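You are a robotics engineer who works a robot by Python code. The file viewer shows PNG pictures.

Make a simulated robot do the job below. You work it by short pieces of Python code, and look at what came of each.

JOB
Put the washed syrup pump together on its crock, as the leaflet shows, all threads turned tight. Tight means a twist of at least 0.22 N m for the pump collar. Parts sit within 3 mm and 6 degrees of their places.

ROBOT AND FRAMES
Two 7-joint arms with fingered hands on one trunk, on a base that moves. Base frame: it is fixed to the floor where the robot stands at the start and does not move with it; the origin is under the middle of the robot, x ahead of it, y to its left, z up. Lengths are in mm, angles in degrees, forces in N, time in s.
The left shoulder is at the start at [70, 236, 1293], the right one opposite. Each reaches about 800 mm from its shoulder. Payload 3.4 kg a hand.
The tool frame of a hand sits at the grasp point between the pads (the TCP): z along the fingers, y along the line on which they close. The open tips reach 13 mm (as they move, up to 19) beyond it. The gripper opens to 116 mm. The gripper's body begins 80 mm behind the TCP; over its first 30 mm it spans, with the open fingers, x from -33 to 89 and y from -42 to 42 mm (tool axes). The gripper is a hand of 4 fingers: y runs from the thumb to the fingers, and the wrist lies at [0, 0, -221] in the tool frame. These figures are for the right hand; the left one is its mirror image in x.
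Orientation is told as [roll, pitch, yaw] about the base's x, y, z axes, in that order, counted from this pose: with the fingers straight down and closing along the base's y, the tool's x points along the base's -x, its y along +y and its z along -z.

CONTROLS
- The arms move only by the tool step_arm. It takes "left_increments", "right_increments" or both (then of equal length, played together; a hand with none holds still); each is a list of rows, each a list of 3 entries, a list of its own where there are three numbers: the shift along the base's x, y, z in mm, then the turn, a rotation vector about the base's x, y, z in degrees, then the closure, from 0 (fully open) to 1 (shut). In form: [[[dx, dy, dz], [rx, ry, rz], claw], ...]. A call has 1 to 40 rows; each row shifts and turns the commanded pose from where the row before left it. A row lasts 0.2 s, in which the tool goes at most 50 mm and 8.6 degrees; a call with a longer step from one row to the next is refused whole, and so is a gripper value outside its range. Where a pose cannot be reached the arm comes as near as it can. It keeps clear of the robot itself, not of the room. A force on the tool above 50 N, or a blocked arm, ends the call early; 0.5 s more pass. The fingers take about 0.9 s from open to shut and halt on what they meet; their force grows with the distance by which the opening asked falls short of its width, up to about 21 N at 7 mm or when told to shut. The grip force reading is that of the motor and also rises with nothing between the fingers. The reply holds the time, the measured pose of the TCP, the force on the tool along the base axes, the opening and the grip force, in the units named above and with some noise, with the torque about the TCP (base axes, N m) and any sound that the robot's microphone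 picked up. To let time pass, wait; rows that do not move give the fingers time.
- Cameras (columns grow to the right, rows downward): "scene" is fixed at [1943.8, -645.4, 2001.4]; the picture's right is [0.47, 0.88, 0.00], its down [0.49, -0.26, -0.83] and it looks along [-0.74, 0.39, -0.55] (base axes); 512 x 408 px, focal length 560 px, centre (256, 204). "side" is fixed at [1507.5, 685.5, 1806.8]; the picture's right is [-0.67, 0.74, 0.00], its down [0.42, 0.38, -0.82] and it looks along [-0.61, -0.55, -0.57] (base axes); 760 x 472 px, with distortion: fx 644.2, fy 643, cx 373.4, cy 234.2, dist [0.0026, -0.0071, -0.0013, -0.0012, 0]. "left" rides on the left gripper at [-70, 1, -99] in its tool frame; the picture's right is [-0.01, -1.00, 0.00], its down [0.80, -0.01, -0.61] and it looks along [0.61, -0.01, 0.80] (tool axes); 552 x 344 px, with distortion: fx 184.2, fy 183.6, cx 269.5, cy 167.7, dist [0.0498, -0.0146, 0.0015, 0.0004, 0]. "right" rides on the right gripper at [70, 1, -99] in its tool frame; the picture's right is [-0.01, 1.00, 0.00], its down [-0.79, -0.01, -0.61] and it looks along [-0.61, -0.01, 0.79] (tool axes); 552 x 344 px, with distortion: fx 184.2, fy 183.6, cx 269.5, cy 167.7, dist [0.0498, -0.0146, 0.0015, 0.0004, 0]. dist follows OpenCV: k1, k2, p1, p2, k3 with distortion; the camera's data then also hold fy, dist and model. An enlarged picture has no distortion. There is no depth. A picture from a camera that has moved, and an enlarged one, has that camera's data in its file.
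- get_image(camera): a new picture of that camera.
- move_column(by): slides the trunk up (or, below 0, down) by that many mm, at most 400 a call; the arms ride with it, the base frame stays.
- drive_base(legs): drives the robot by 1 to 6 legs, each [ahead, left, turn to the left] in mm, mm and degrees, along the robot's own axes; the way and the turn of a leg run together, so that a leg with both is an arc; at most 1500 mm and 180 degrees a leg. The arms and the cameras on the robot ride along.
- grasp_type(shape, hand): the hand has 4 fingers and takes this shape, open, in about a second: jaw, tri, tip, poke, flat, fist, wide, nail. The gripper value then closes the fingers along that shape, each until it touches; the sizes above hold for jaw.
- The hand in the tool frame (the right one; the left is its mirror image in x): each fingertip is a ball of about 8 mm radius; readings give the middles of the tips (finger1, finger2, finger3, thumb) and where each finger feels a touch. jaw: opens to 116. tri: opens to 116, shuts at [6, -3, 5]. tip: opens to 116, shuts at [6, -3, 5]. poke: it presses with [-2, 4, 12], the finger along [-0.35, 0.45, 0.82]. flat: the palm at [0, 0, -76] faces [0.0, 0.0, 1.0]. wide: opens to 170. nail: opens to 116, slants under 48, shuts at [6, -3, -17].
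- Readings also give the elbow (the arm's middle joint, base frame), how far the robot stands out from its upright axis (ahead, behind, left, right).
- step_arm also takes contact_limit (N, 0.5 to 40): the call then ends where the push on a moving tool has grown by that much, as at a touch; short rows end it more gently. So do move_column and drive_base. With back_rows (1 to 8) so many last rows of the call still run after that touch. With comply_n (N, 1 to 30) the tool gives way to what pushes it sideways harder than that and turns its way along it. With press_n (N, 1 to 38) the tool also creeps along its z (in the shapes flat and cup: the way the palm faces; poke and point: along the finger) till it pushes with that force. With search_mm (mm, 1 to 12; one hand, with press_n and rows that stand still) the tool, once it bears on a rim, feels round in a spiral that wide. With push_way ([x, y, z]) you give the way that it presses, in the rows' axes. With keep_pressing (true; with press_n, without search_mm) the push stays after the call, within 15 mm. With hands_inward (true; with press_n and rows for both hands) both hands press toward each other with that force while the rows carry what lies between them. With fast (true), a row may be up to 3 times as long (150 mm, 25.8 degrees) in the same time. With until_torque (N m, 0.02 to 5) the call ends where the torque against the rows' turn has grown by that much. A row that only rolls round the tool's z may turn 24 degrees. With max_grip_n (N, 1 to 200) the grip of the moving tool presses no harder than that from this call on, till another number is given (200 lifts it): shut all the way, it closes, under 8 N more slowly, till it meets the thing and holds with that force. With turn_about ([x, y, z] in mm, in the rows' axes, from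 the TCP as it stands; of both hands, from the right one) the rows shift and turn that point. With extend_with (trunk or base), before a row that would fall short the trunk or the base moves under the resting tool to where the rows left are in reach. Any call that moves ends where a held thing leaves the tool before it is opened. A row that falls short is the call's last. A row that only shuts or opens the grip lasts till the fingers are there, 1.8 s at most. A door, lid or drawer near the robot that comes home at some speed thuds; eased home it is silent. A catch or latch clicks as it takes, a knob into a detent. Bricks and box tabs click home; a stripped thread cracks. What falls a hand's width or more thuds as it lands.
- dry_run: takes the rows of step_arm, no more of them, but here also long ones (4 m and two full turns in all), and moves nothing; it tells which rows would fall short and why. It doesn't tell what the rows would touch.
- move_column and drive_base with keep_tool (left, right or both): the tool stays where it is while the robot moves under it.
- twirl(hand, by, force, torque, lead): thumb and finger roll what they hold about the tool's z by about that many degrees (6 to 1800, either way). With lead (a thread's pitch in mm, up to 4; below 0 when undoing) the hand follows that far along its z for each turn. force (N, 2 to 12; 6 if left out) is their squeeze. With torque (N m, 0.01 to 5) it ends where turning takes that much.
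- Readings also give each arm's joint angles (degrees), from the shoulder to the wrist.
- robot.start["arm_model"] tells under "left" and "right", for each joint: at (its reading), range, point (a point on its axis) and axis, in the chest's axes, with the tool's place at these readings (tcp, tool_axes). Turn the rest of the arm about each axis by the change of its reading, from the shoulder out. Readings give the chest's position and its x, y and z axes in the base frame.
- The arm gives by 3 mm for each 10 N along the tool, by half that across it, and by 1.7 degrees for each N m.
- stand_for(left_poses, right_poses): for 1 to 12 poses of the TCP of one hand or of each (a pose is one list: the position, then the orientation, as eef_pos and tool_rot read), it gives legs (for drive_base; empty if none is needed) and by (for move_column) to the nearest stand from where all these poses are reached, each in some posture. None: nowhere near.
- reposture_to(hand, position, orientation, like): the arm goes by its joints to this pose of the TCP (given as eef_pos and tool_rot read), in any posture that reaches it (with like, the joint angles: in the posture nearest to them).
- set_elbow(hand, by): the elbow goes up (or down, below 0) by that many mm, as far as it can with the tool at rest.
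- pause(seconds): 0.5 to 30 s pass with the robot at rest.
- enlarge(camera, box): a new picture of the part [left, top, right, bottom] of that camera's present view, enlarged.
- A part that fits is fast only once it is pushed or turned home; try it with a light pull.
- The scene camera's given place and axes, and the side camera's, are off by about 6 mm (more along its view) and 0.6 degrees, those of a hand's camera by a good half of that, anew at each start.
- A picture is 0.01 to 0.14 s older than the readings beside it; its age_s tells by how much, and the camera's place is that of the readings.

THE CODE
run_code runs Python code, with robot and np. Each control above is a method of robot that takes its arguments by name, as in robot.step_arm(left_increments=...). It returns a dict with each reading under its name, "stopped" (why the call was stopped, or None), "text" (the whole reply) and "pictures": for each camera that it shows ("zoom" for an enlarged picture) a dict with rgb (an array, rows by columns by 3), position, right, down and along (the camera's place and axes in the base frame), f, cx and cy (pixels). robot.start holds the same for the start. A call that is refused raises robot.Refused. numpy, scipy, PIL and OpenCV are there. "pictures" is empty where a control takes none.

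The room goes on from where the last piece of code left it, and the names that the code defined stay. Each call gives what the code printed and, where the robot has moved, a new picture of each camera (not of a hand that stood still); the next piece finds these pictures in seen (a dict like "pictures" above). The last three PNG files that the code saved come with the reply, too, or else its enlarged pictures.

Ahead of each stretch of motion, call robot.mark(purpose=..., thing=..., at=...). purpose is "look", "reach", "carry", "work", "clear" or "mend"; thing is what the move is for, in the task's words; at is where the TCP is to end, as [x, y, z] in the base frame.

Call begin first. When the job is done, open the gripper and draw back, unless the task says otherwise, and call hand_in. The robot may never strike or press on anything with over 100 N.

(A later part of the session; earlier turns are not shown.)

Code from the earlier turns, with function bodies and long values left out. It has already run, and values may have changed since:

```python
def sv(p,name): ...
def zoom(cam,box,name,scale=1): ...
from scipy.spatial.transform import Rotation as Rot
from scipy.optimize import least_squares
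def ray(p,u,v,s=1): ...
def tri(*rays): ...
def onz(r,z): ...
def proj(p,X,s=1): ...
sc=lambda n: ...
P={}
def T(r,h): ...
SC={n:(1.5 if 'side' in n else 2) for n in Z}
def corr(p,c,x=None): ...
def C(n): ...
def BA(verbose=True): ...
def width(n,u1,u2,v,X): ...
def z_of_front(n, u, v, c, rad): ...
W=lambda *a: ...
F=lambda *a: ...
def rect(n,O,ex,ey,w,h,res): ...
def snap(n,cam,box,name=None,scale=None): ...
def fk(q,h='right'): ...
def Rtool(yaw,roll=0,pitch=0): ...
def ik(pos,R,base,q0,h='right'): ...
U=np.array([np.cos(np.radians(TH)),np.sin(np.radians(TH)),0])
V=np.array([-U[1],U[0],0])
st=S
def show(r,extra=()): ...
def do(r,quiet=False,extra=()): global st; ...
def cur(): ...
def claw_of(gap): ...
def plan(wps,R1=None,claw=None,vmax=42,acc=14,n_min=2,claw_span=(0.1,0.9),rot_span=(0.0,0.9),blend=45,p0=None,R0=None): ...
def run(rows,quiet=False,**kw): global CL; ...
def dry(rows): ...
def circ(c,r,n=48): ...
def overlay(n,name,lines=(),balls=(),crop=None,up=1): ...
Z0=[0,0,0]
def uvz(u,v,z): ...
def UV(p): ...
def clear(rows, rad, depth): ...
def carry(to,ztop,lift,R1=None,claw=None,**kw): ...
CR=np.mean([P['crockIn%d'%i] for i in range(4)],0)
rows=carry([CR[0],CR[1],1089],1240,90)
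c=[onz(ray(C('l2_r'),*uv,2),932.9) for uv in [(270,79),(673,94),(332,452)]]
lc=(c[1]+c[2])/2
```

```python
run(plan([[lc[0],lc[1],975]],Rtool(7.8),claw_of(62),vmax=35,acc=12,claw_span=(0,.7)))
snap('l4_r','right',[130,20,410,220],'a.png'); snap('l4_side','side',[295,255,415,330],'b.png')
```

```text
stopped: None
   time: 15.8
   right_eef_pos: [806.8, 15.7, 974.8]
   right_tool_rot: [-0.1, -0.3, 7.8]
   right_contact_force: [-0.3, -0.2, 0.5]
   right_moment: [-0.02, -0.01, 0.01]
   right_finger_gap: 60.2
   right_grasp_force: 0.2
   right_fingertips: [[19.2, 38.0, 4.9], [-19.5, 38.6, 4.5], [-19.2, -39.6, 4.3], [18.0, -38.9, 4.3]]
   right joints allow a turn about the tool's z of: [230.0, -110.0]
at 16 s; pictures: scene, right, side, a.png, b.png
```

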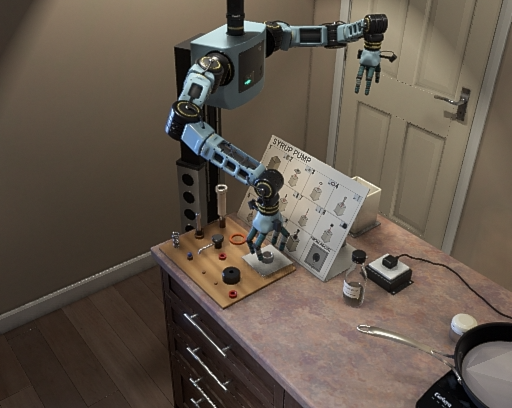

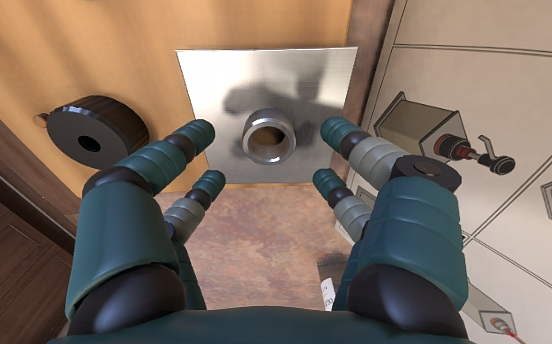

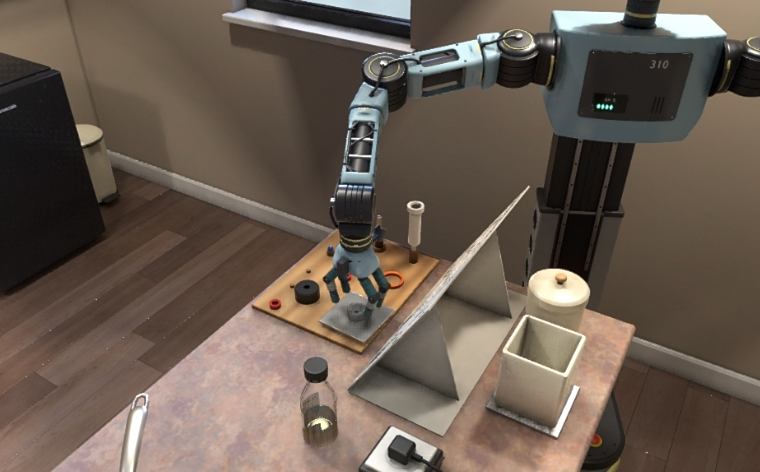

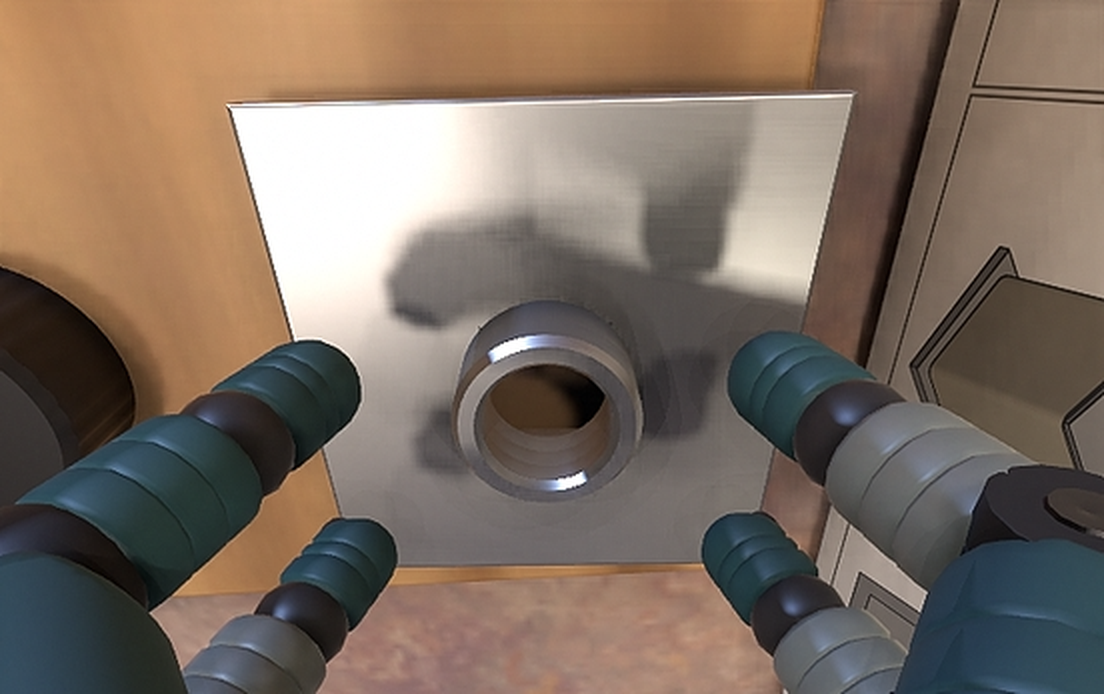

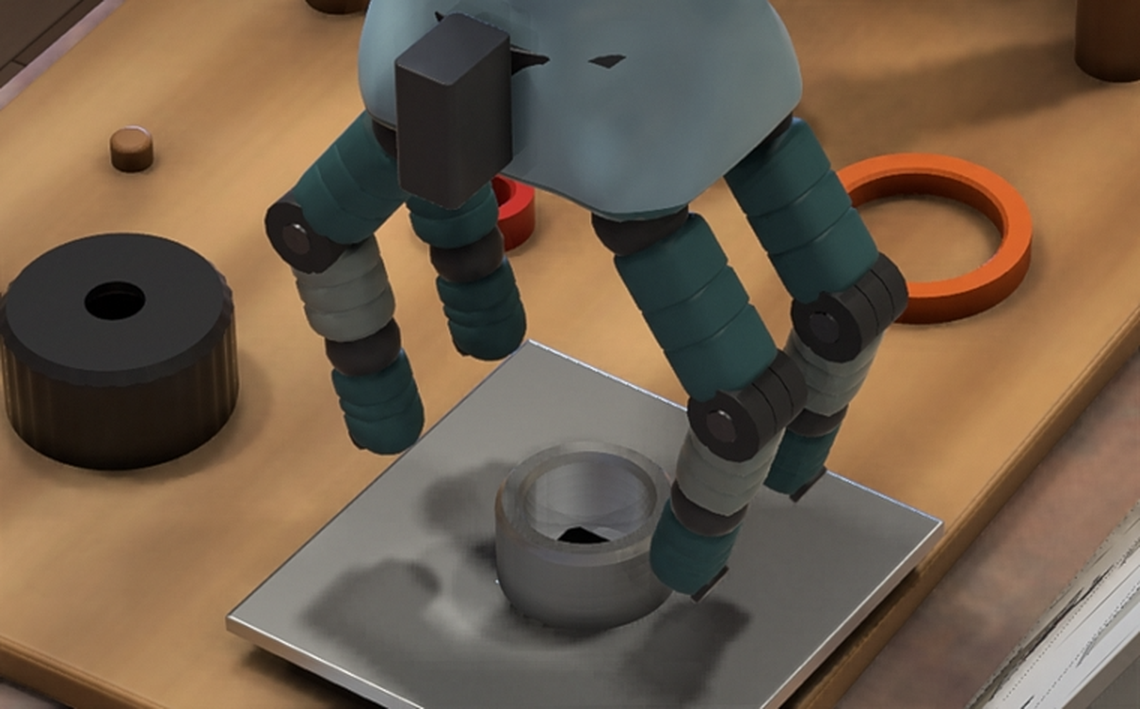

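```python
print(st['right_shape'])
A,B=[onz(ray(C('l4_r'),*uv,2),932.9) for uv in [(227,104),(855,93)]]
e=(B-A)/np.linalg.norm(B-A); yaw=np.degrees(np.arctan2(e[1],e[0]))-90; lc2=(A+B)/2+54.6*np.array([e[1],-e[0],0]); print(np.linalg.norm(B-A),yaw,lc2,onz(ray(C('l4_r'),547,432,2),953.3))
robot.mark(purpose='mend',thing='lid',at=[lc2[0],lc2[1],935.5])
do(robot.grasp_type(shape='jaw',hand='right'),True); CL=0.0
run(plan([[lc2[0],lc2[1],942]],Rtool(yaw),0.0,vmax=14,acc=7))
snap('l5_r','right',[100,20,440,230],'a.png'); snap('l5_side','side',[295,270,415,345],'b.png'); snap('l5_scene','scene',[222,222,307,290],'c.png')
```

```text
tri
109.18262785659715 7.771465040313444 [805.2  16.7 932.9] [805.4  17.2 953.3]
stopped: None
   time: 17.9
   right_eef_pos: [805.9, 15.1, 943.0]
   right_tool_rot: [-0.5, 0.2, 7.8]
   right_contact_force: [0.5, -0.1, -0.5]
   right_moment: [0.0, 0.01, 0.0]
   right_finger_gap: 115.1
   right_grasp_force: 0.0
   right_fingertips: [[18.5, 65.8, 5.0], [-18.7, 65.9, 4.3], [-19.2, -66.0, 5.6], [18.3, -66.1, 4.6]]
   right joints allow a turn about the tool's z of: [230.0, -110.0]
at 18 s; pictures: scene, right, side, a.png, b.png, c.png
```

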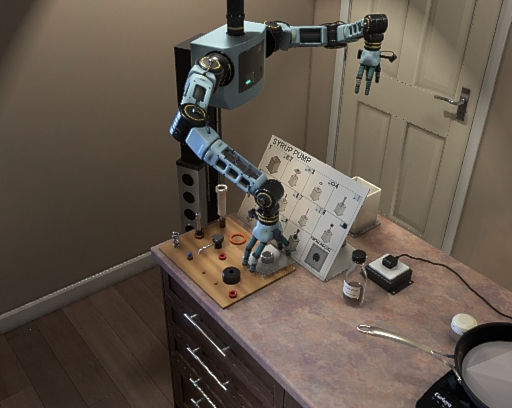

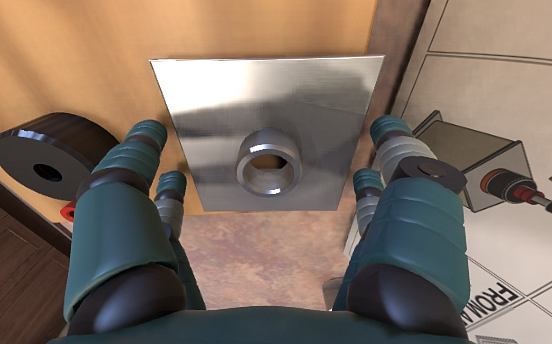

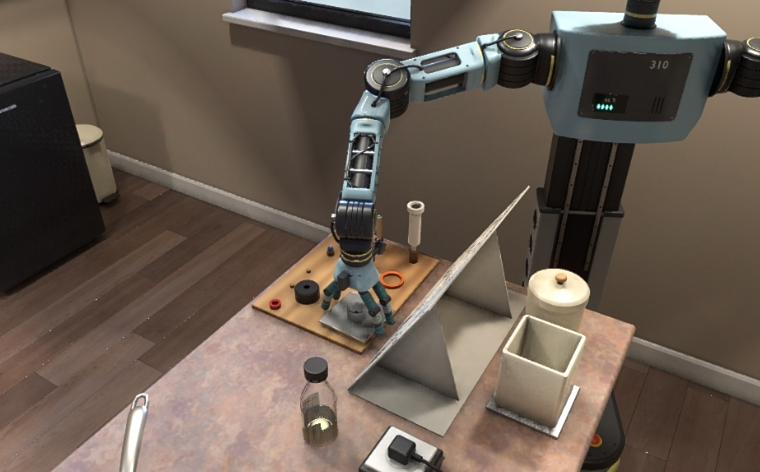

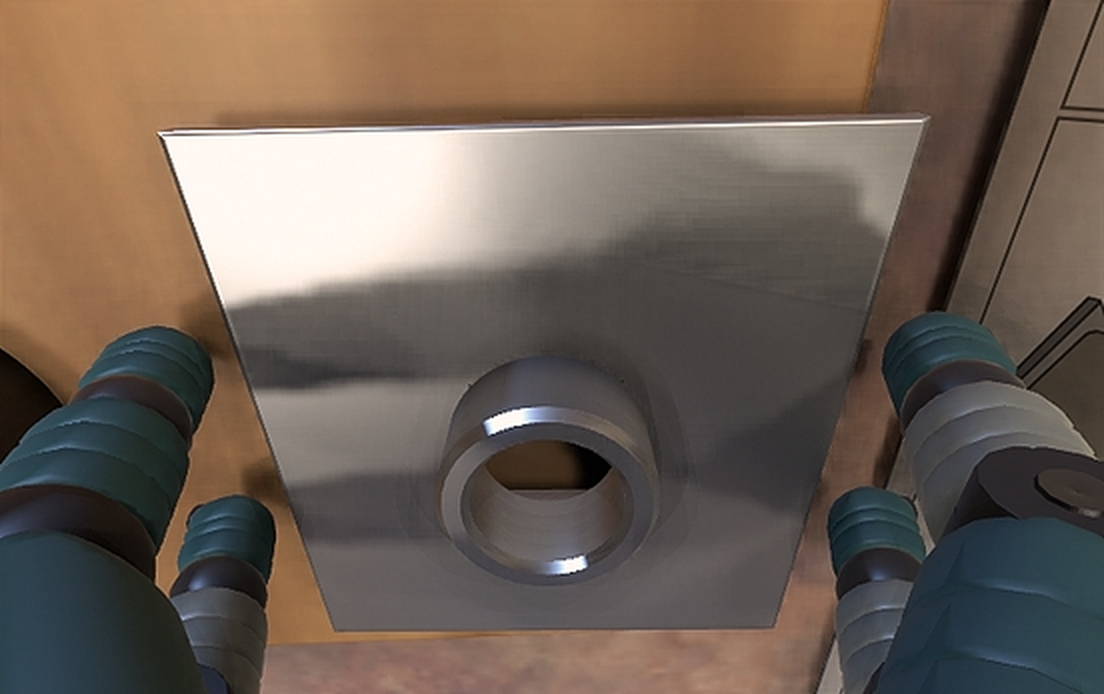

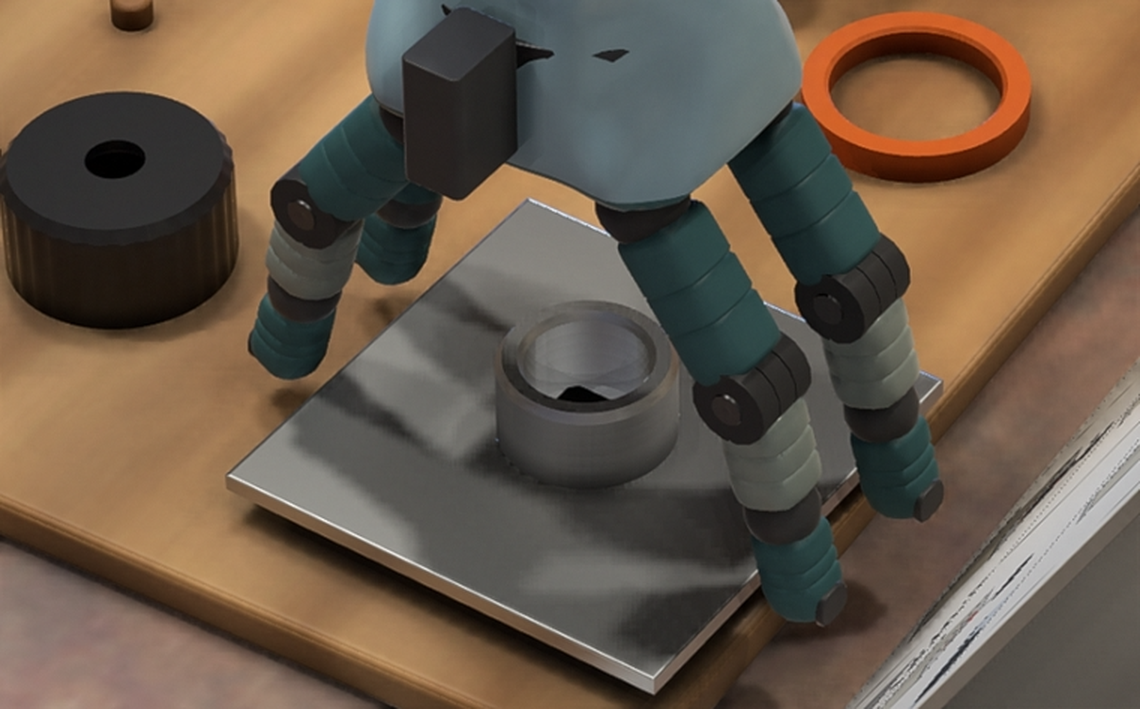

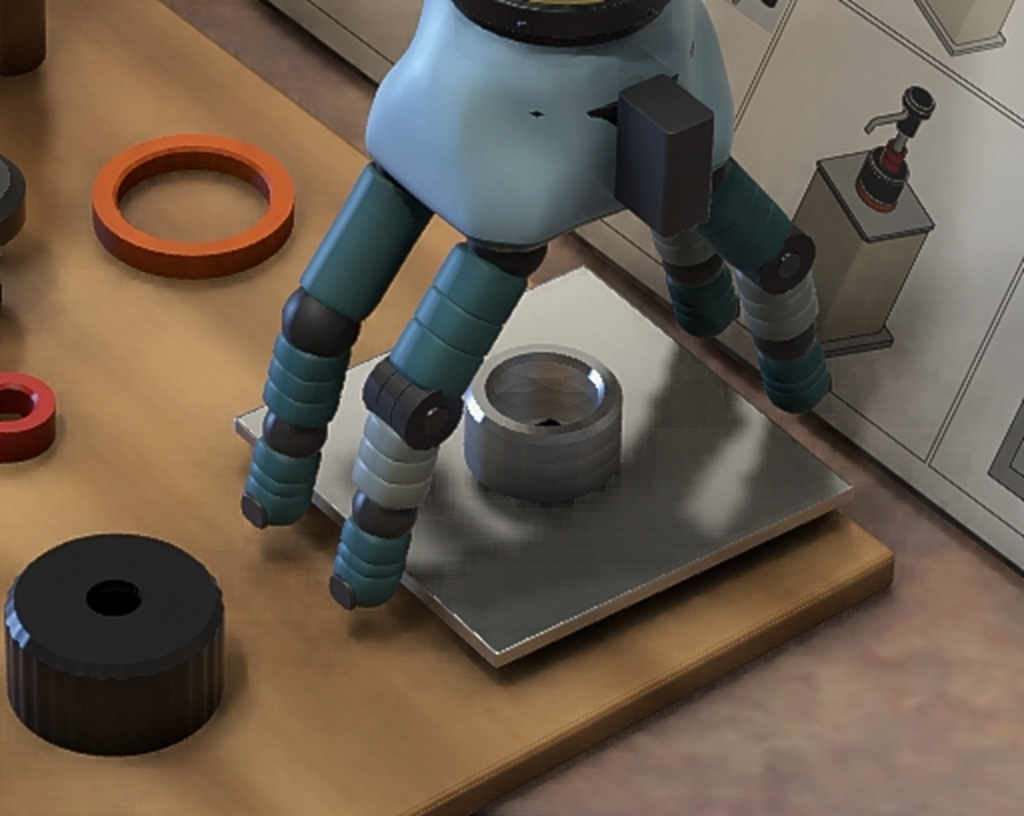

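```python
p,R=cur()
run(plan([[p[0],p[1]+0.5,934.7]],Rtool(7.8),0.0,vmax=5,acc=4),contact_limit=4)
run([[Z0,Z0,1.0]],max_grip_n=200)
snap('l6_r','right',[100,20,440,230],'a.png')
robot.mark(purpose='carry',thing='lid',at=[CR[0],CR[1],1054])
run([[[0,0,3],Z0,1.0],[[0,0,5],Z0,1.0],[[0,0,4],Z0,1.0],[Z0,Z0,1.0],[Z0,Z0,1.0]])
snap('l7_r','right',[100,20,440,230],'b.png'); snap('l7_side','side',[295,270,415,345],'c.png')
```

```text
stopped: None
   time: 18.9
   right_eef_pos: [805.2, 17.3, 935.6]
   right_tool_rot: [0.3, 0.2, 8.0]
   right_contact_force: [0.6, 0.1, -0.1]
   right_moment: [-0.02, 0.02, 0.03]
   right_finger_gap: 115.1
   right_grasp_force: 0.1
   right_fingertips: [[18.5, 65.8, 5.0], [-18.7, 65.9, 4.3], [-19.2, -66.0, 5.6], [18.3, -66.1, 4.6]]
   right joints allow a turn about the tool's z of: [230.0, -110.0]
stopped: None
   time: 20.0
   right_eef_pos: [804.0, 15.9, 936.3]
   right_tool_rot: [0.6, 0.2, 7.8]
   right_contact_force: [-0.6, -2.2, 1.5]
   right_mean force: [-0.08, -0.8, 0.66]
   right_moment: [0.12, -0.09, 0.0]
   right_finger_gap: 105.1
   right_grasp_force: 21.1
   right_fingertips: [[18.5, 60.3, 5.1], [-18.9, 61.5, 4.7], [-19.1, -59.7, 5.1], [18.1, -60.5, 5.3]]
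   right_touch: [[19.3, 55.6, 2.8], [-18.6, 53.9, 2.0], [-18.7, -54.6, 1.0], [17.6, -54.8, 2.0]]
   right joints allow a turn about the tool's z of: [230.0, -110.0]
stopped: None
   time: 21.2
   right_eef_pos: [803.7, 17.0, 946.0]
   right_tool_rot: [0.5, 0.3, 7.9]
   right_contact_force: [-0.5, 0.0, -1.7]
   right_mean force: [-0.13, -0.41, -2.26]
   right_moment: [0.01, 0.0, -0.04]
   right_finger_gap: 105.4
   right_grasp_force: 20.6
   right_fingertips: [[18.5, 60.3, 5.1], [-18.6, 60.3, 4.4], [-19.1, -59.7, 5.1], [18.1, -60.5, 5.3]]
   right_touch: [[19.7, 54.2, 2.9], [-18.7, 54.9, 3.6], [-19.1, -54.8, 1.8], [18.2, -54.6, 1.1]]
   right joints allow a turn about the tool's z of: [230.0, -110.0]
at 21 s; pictures: scene, right, side, a.png, b.png, c.png
```

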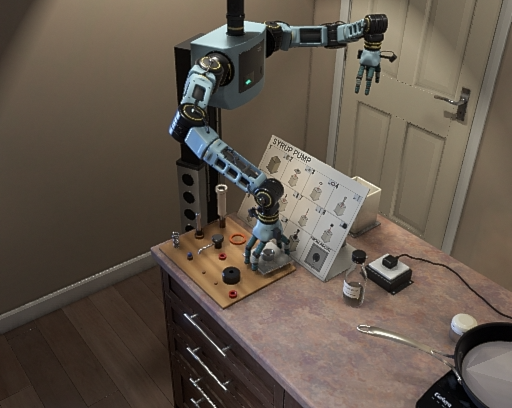

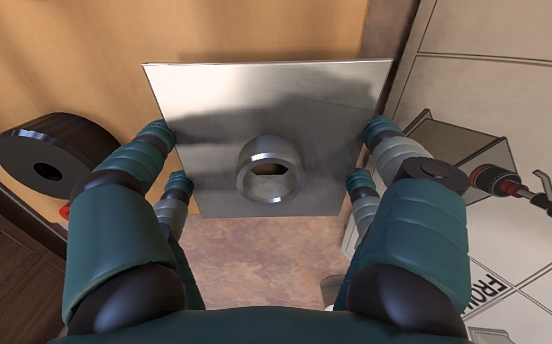

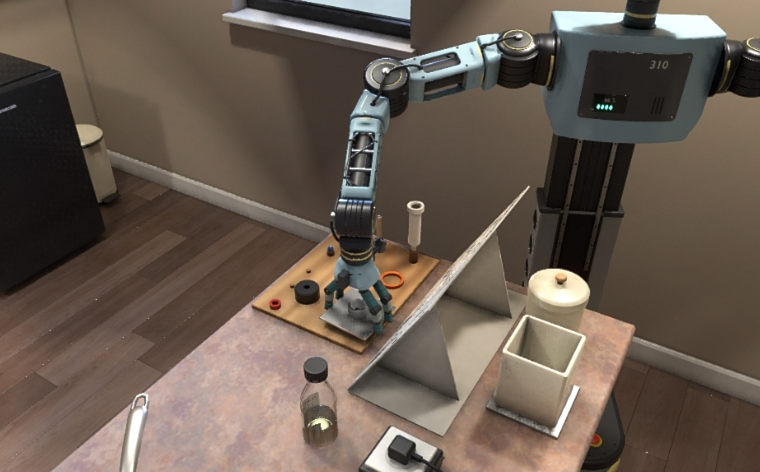

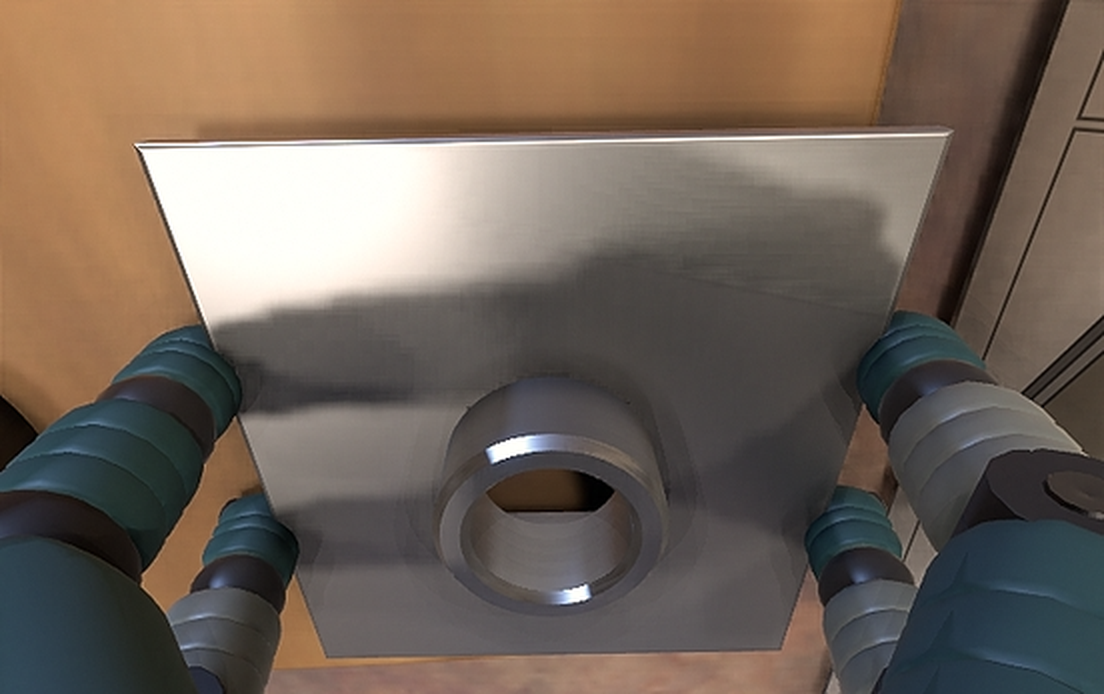

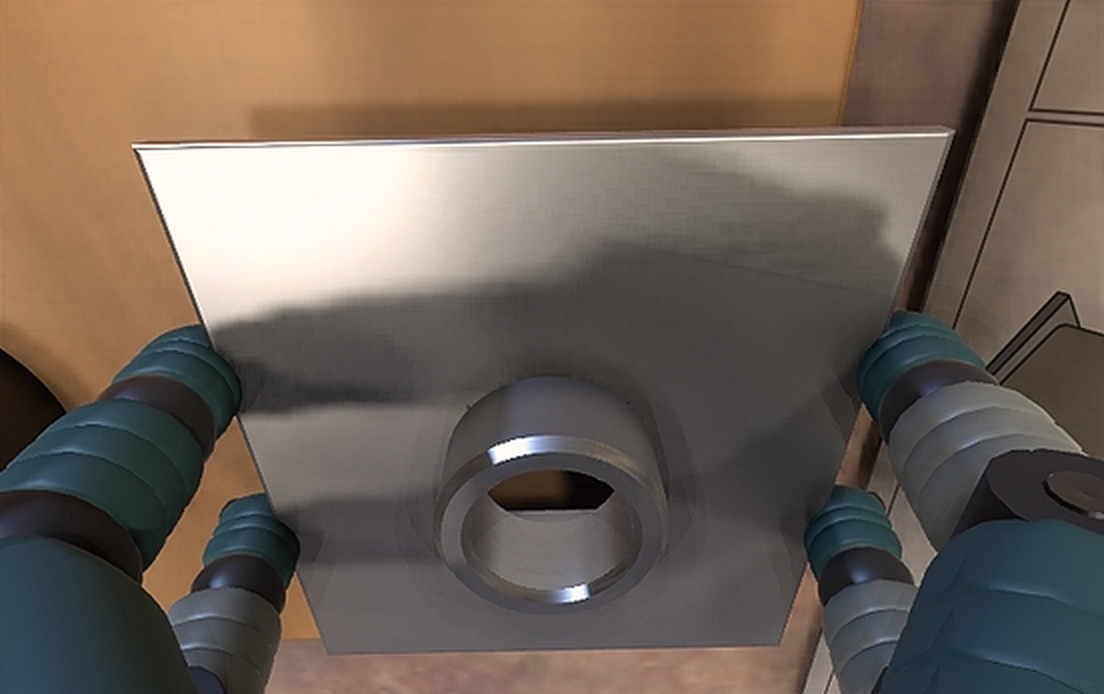

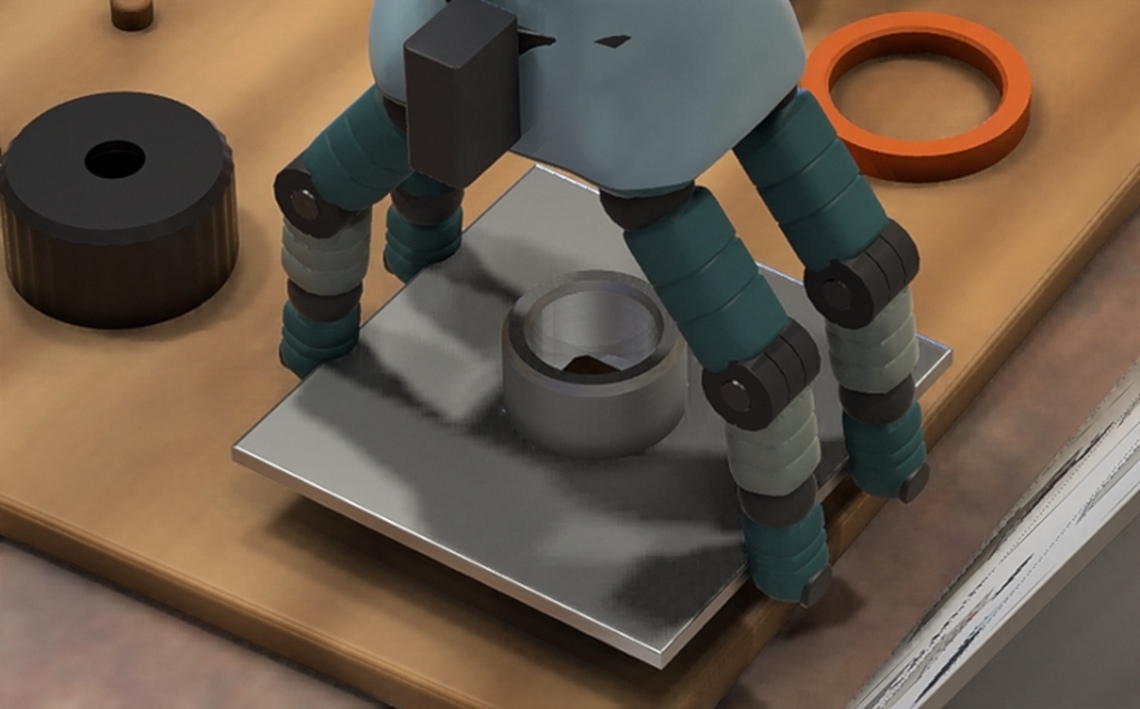

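```python
def fit_square(obsl,x0,half=54.6):
    sq=np.array([[-1,-1,0],[-1,1,0],[1,1,0],[1,-1,0]])*half
    def f(x):
        X=x[:3]+Rot.from_euler('xyz',x[3:],degrees=True).apply(sq)
        return np.concatenate([proj(C(n),X[i],SC[n])[0]-(u,v) for n,i,u,v in obsl]+[x[3:5]*1.0])
    s=least_squares(f,x0); return s.x,s.fun
x,e=fit_square([('l7_r',0,133,147),('l7_r',1,953,131),('l7_r',2,780,645),('l7_r',3,329,654)],[804,17,943,0,0,8]); print(x,e)
x2,e=fit_square([('l7_side',0,537,165),('l7_side',1,952,348),('l7_side',2,661,654),('l7_side',3,232,447),('l7_r',0,133,147),('l7_r',1,953,131),('l7_r',2,780,645),('l7_r',3,329,654)],x); print(x2,e)
p,R=cur(); off=R.T@(x[:3]-p); print(off)
cs=[P['crockIn%d'%i] for i in range(4)]; print([round(np.degrees(np.arctan2(*(cs[(i+1)%4]-cs[i])[[1,0]]))%90,1) for i in range(4)], np.degrees(np.arctan2(*(P['foot1']-P['foot3'])[[1,0]])),np.degrees(np.arctan2(*(P['foot1']-P['foot2'])[[1,0]])),(P['foot2']+P['foot3'])/2)
R1=Rot.from_euler('z',10.7,degrees=True).as_matrix()@Rot.from_euler('xyz',x[3:],degrees=True).as_matrix().T@R
tgt=np.array([CR[0],CR[1],1048+12+8])-R1@off
rows=carry(tgt,1235,90,R1,vmax=36,acc=11); dry(rows); print(clear(rows,70,16))
run(rows); print(st['right_joint angles'])
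snap('l8_r','right',[100,20,440,230],'a.png'); snap('l8_side','side',[485,290,615,380],'b.png'); snap('l8_scene','scene',[320,150,405,218],'c.png')
```

```text
[805.3  19.4 941.9  -0.5   0.8   7.8] [ 0.3  0.3  0.2 -0.5 -0.7  0.3 -0.1  0.1 -0.5  0.8]
[805.3  18.9 942.3  -0.1   0.9   7.8] [ 0.2  2.8  0.7  2.7  2.7  0.1  3.5  1.8 -3.7  0.3  0.5  0.8 -1.9  2.7 -2.  -0.3 -0.1  0.9]
[-1.9  2.1  4.1]
[np.float64(10.4), np.float64(10.4), np.float64(11.0), np.float64(10.5)] 10.707629461551324 100.63410712254287 [741.3 383.5 916.2]
23 every row is in reach
right fingertips at the last pose, as now bent (base frame): [[710.0, 437.0, 1068.0], [748.0, 443.0, 1068.0], [770.0, 325.0, 1066.0], [733.0, 319.0, 1066.0]]
20.5
stopped: None
   time: 26.8
   right_eef_pos: [739.2, 382.4, 1073.0]
   right_tool_rot: [1.0, -0.5, 10.6]
   right_contact_force: [0.5, 0.7, -3.3]
   right_moment: [0.0, -0.04, -0.01]
   right_finger_gap: 105.4
   right_grasp_force: 20.6
   right_fingertips: [[18.5, 60.3, 5.1], [-18.6, 60.3, 4.4], [-19.1, -59.7, 5.9], [18.0, -58.1, 5.1]]
   right_touch: [[18.7, 56.5, 3.4], [-18.9, 56.1, 4.6], [-18.5, -54.3, 1.9], [18.1, -53.7, 2.6]]
   right joints allow a turn about the tool's z of: [200.0, -140.0]
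[83.3, 28.5, -87.1, 63.9, 84.7, -85.9, -29.8]
at 27 s; pictures: scene, right, side, a.png, b.png, c.png
```

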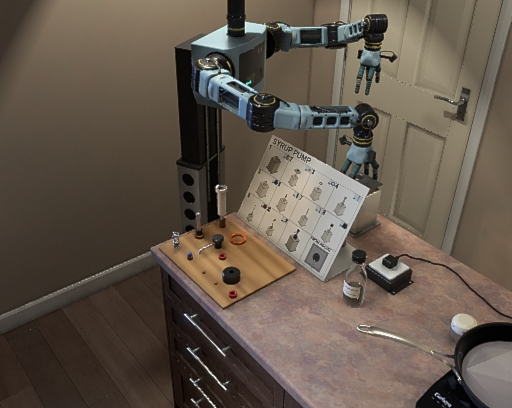

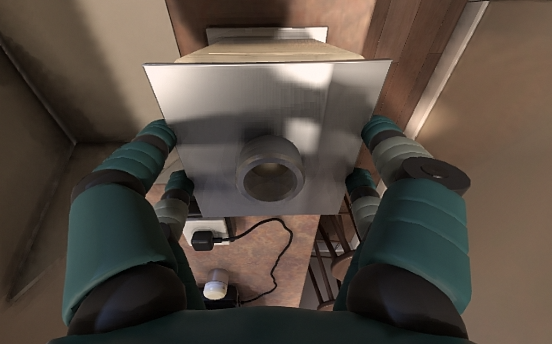

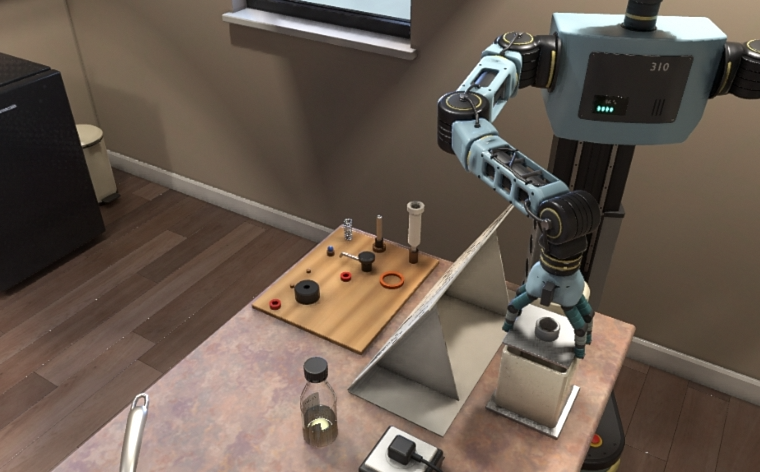

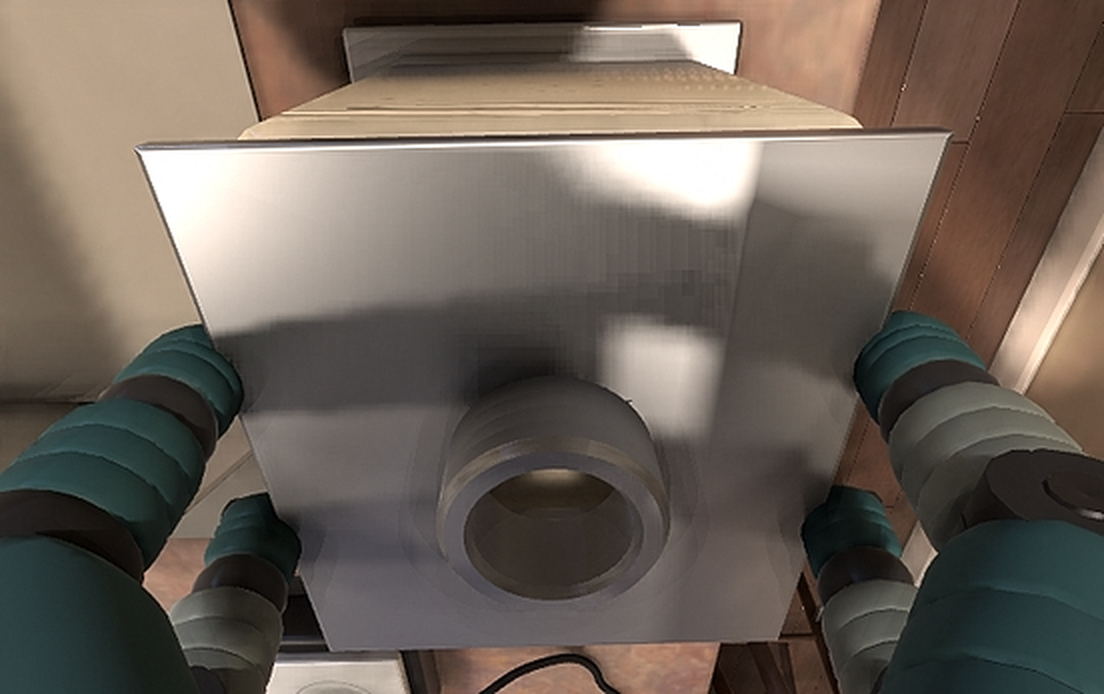

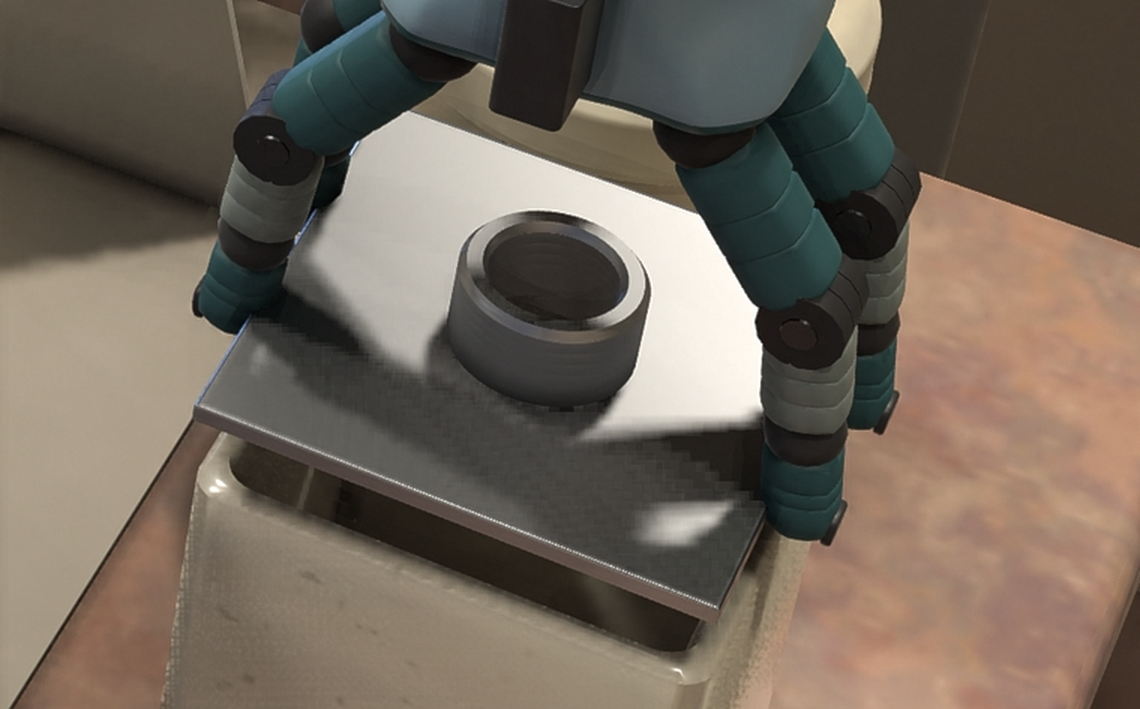

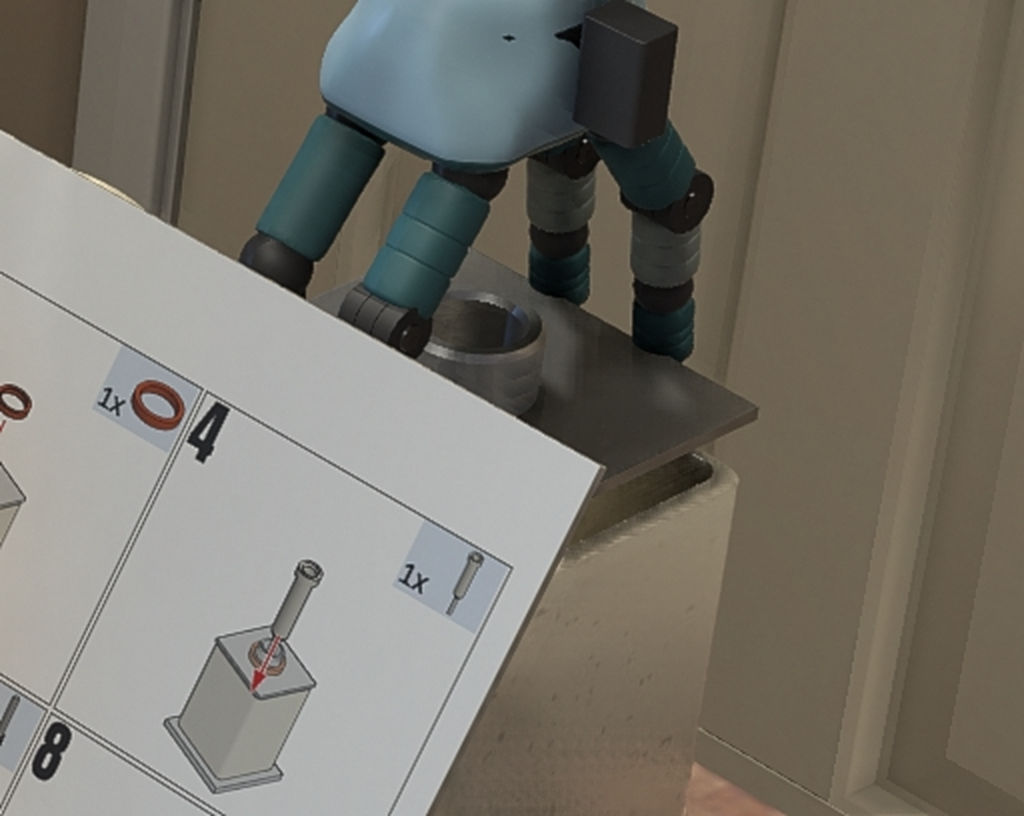

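```python
xa,e=fit_square([('l8_r',0,136,151),('l8_r',1,952,134),('l8_r',2,779,640),('l8_r',3,330,648)],[741,384,1068,0,0,10]); print(xa,e)
xb,e=fit_square([('l8_side',3,194,405),('l8_side',2,719,609),('l8_scene',2,758,408)],xa); print(xb,e)
print(tri(ray(C('l8_side'),553,272,1.5),ray(C('l8_scene'),477,323,2)))
print(onz(ray(C('l8_r'),742,22,2),916.4),P['foot3'],onz(ray(C('l8_r'),343,29,2),916.4),P['foot3']+P['foot2']-P['foot1'])
sq=np.array([[-1,-1,0],[-1,1,0],[1,1,0],[1,-1,0],[-1,-1,0]])
Rz=lambda a:Rot.from_euler('z',a,degrees=True)
Ls=[np.array([CR[0],CR[1],1047.7])+Rz(10.65).apply(sq*h) for h in (48.2,54.6)]+[np.array([CR[0],CR[1],916.4])+Rz(10.65).apply(sq*64.3)]
overlay('l8_r','a.png',Ls); overlay('l2_side','b.png',Ls); overlay('l2_scene','c.png',Ls)
```

```text
[ 741.3  383.4 1069.4    0.2    0.9   10.7] [-0.1 -0.4  0.1 -0.4 -1.7  0.7  1.8  0.7  0.2  0.9]
[ 742.3  382.  1069.3   -0.9    0.    11.5] [ 0.3  0.2 -0.6  0.4 -0.3 -0.8 -0.9  0. ]
(array([ 742.8,  382.7, 1089.4]), [np.float64(0.3136591084928171), np.float64(0.31365910849299505)])
[667.  434.9 916.4] [666.3 433.8 916.5] [690.5 308.8 916.4] [689.7 309.2 915.3]
at 27 s; pictures: a.png, b.png, c.png
```

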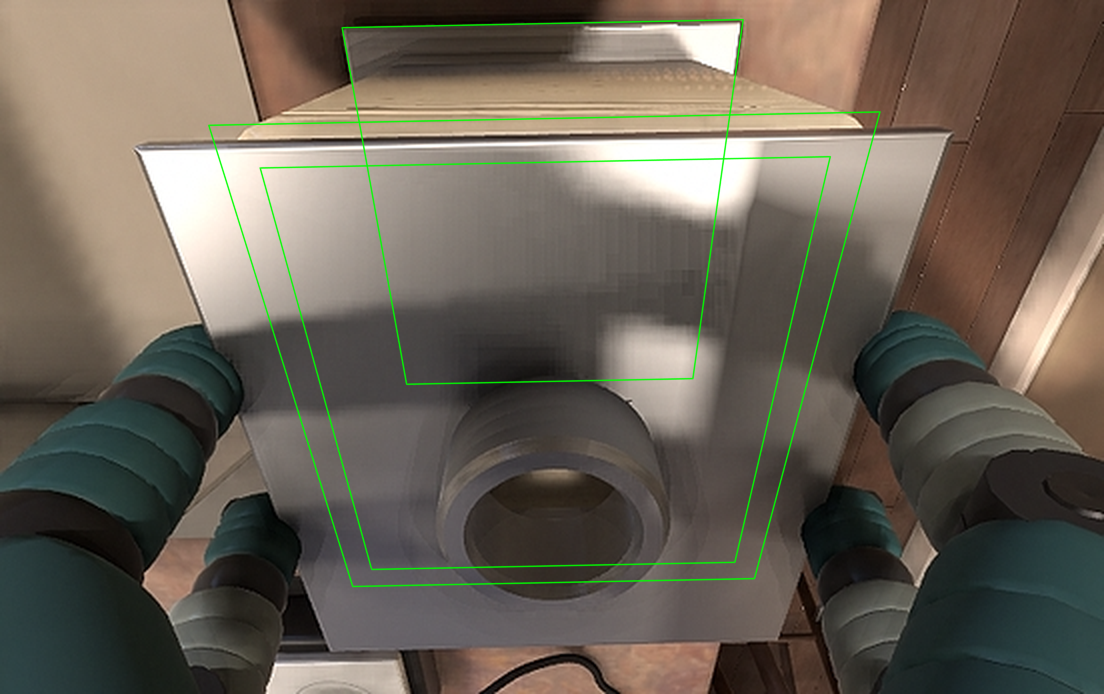

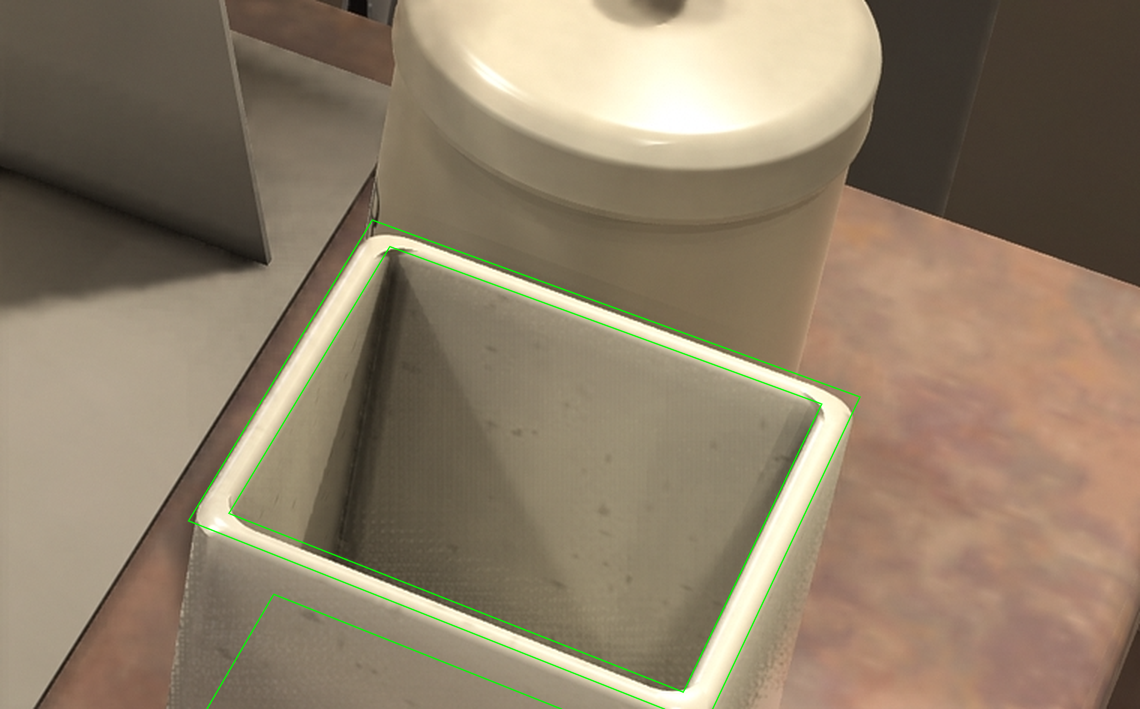

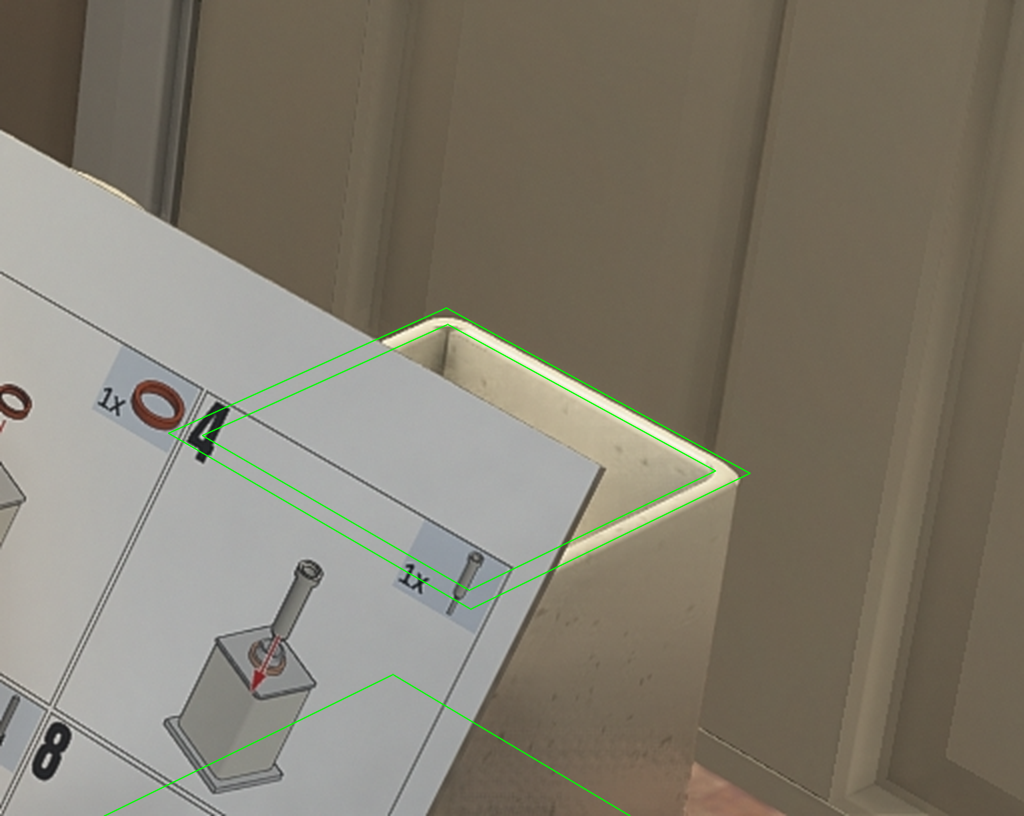

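```python
rows=[[[-0.3,0.7,-4],Z0,1.0]]+[[[0,0,-4],Z0,1.0]]*2+[[[0,0,-3],Z0,1.0]]+[[[0,0,-2],Z0,1.0]]*3
run(rows,contact_limit=5)
snap('l9_side','side',[485,290,615,380],'b.png'); snap('l9_scene','scene',[320,150,405,218],'c.png')
```

```text
stopped: stopped in row 7 (right hand): the force on the tool changed by as much as was asked; the commanded pose now lies on the row's line, as far along as the tool got
   time: 29.0
   right_eef_pos: [740.6, 381.2, 1054.9]
   right_tool_rot: [1.0, -0.6, 10.6]
   right_contact_force: [0.4, 0.0, -0.4]
   right_moment: [0.09, -0.03, -0.02]
   right_finger_gap: 105.4
   right_grasp_force: 21.2
   right_fingertips: [[18.5, 60.3, 5.1], [-18.6, 60.3, 4.4], [-19.1, -59.7, 5.9], [18.0, -58.1, 5.1]]
   right_touch: [[18.5, 55.7, 4.0], [-20.0, 55.7, 3.9], [-18.6, -54.2, 2.2], [18.8, -54.3, 3.5]]
   right joints allow a turn about the tool's z of: [200.0, -140.0]
   stopped in row 7 (right hand): the force on the tool changed by as much as was asked; the commanded pose now lies on the row's line, as far along as the tool got
at 29 s; pictures: scene, right, side, b.png, c.png
```

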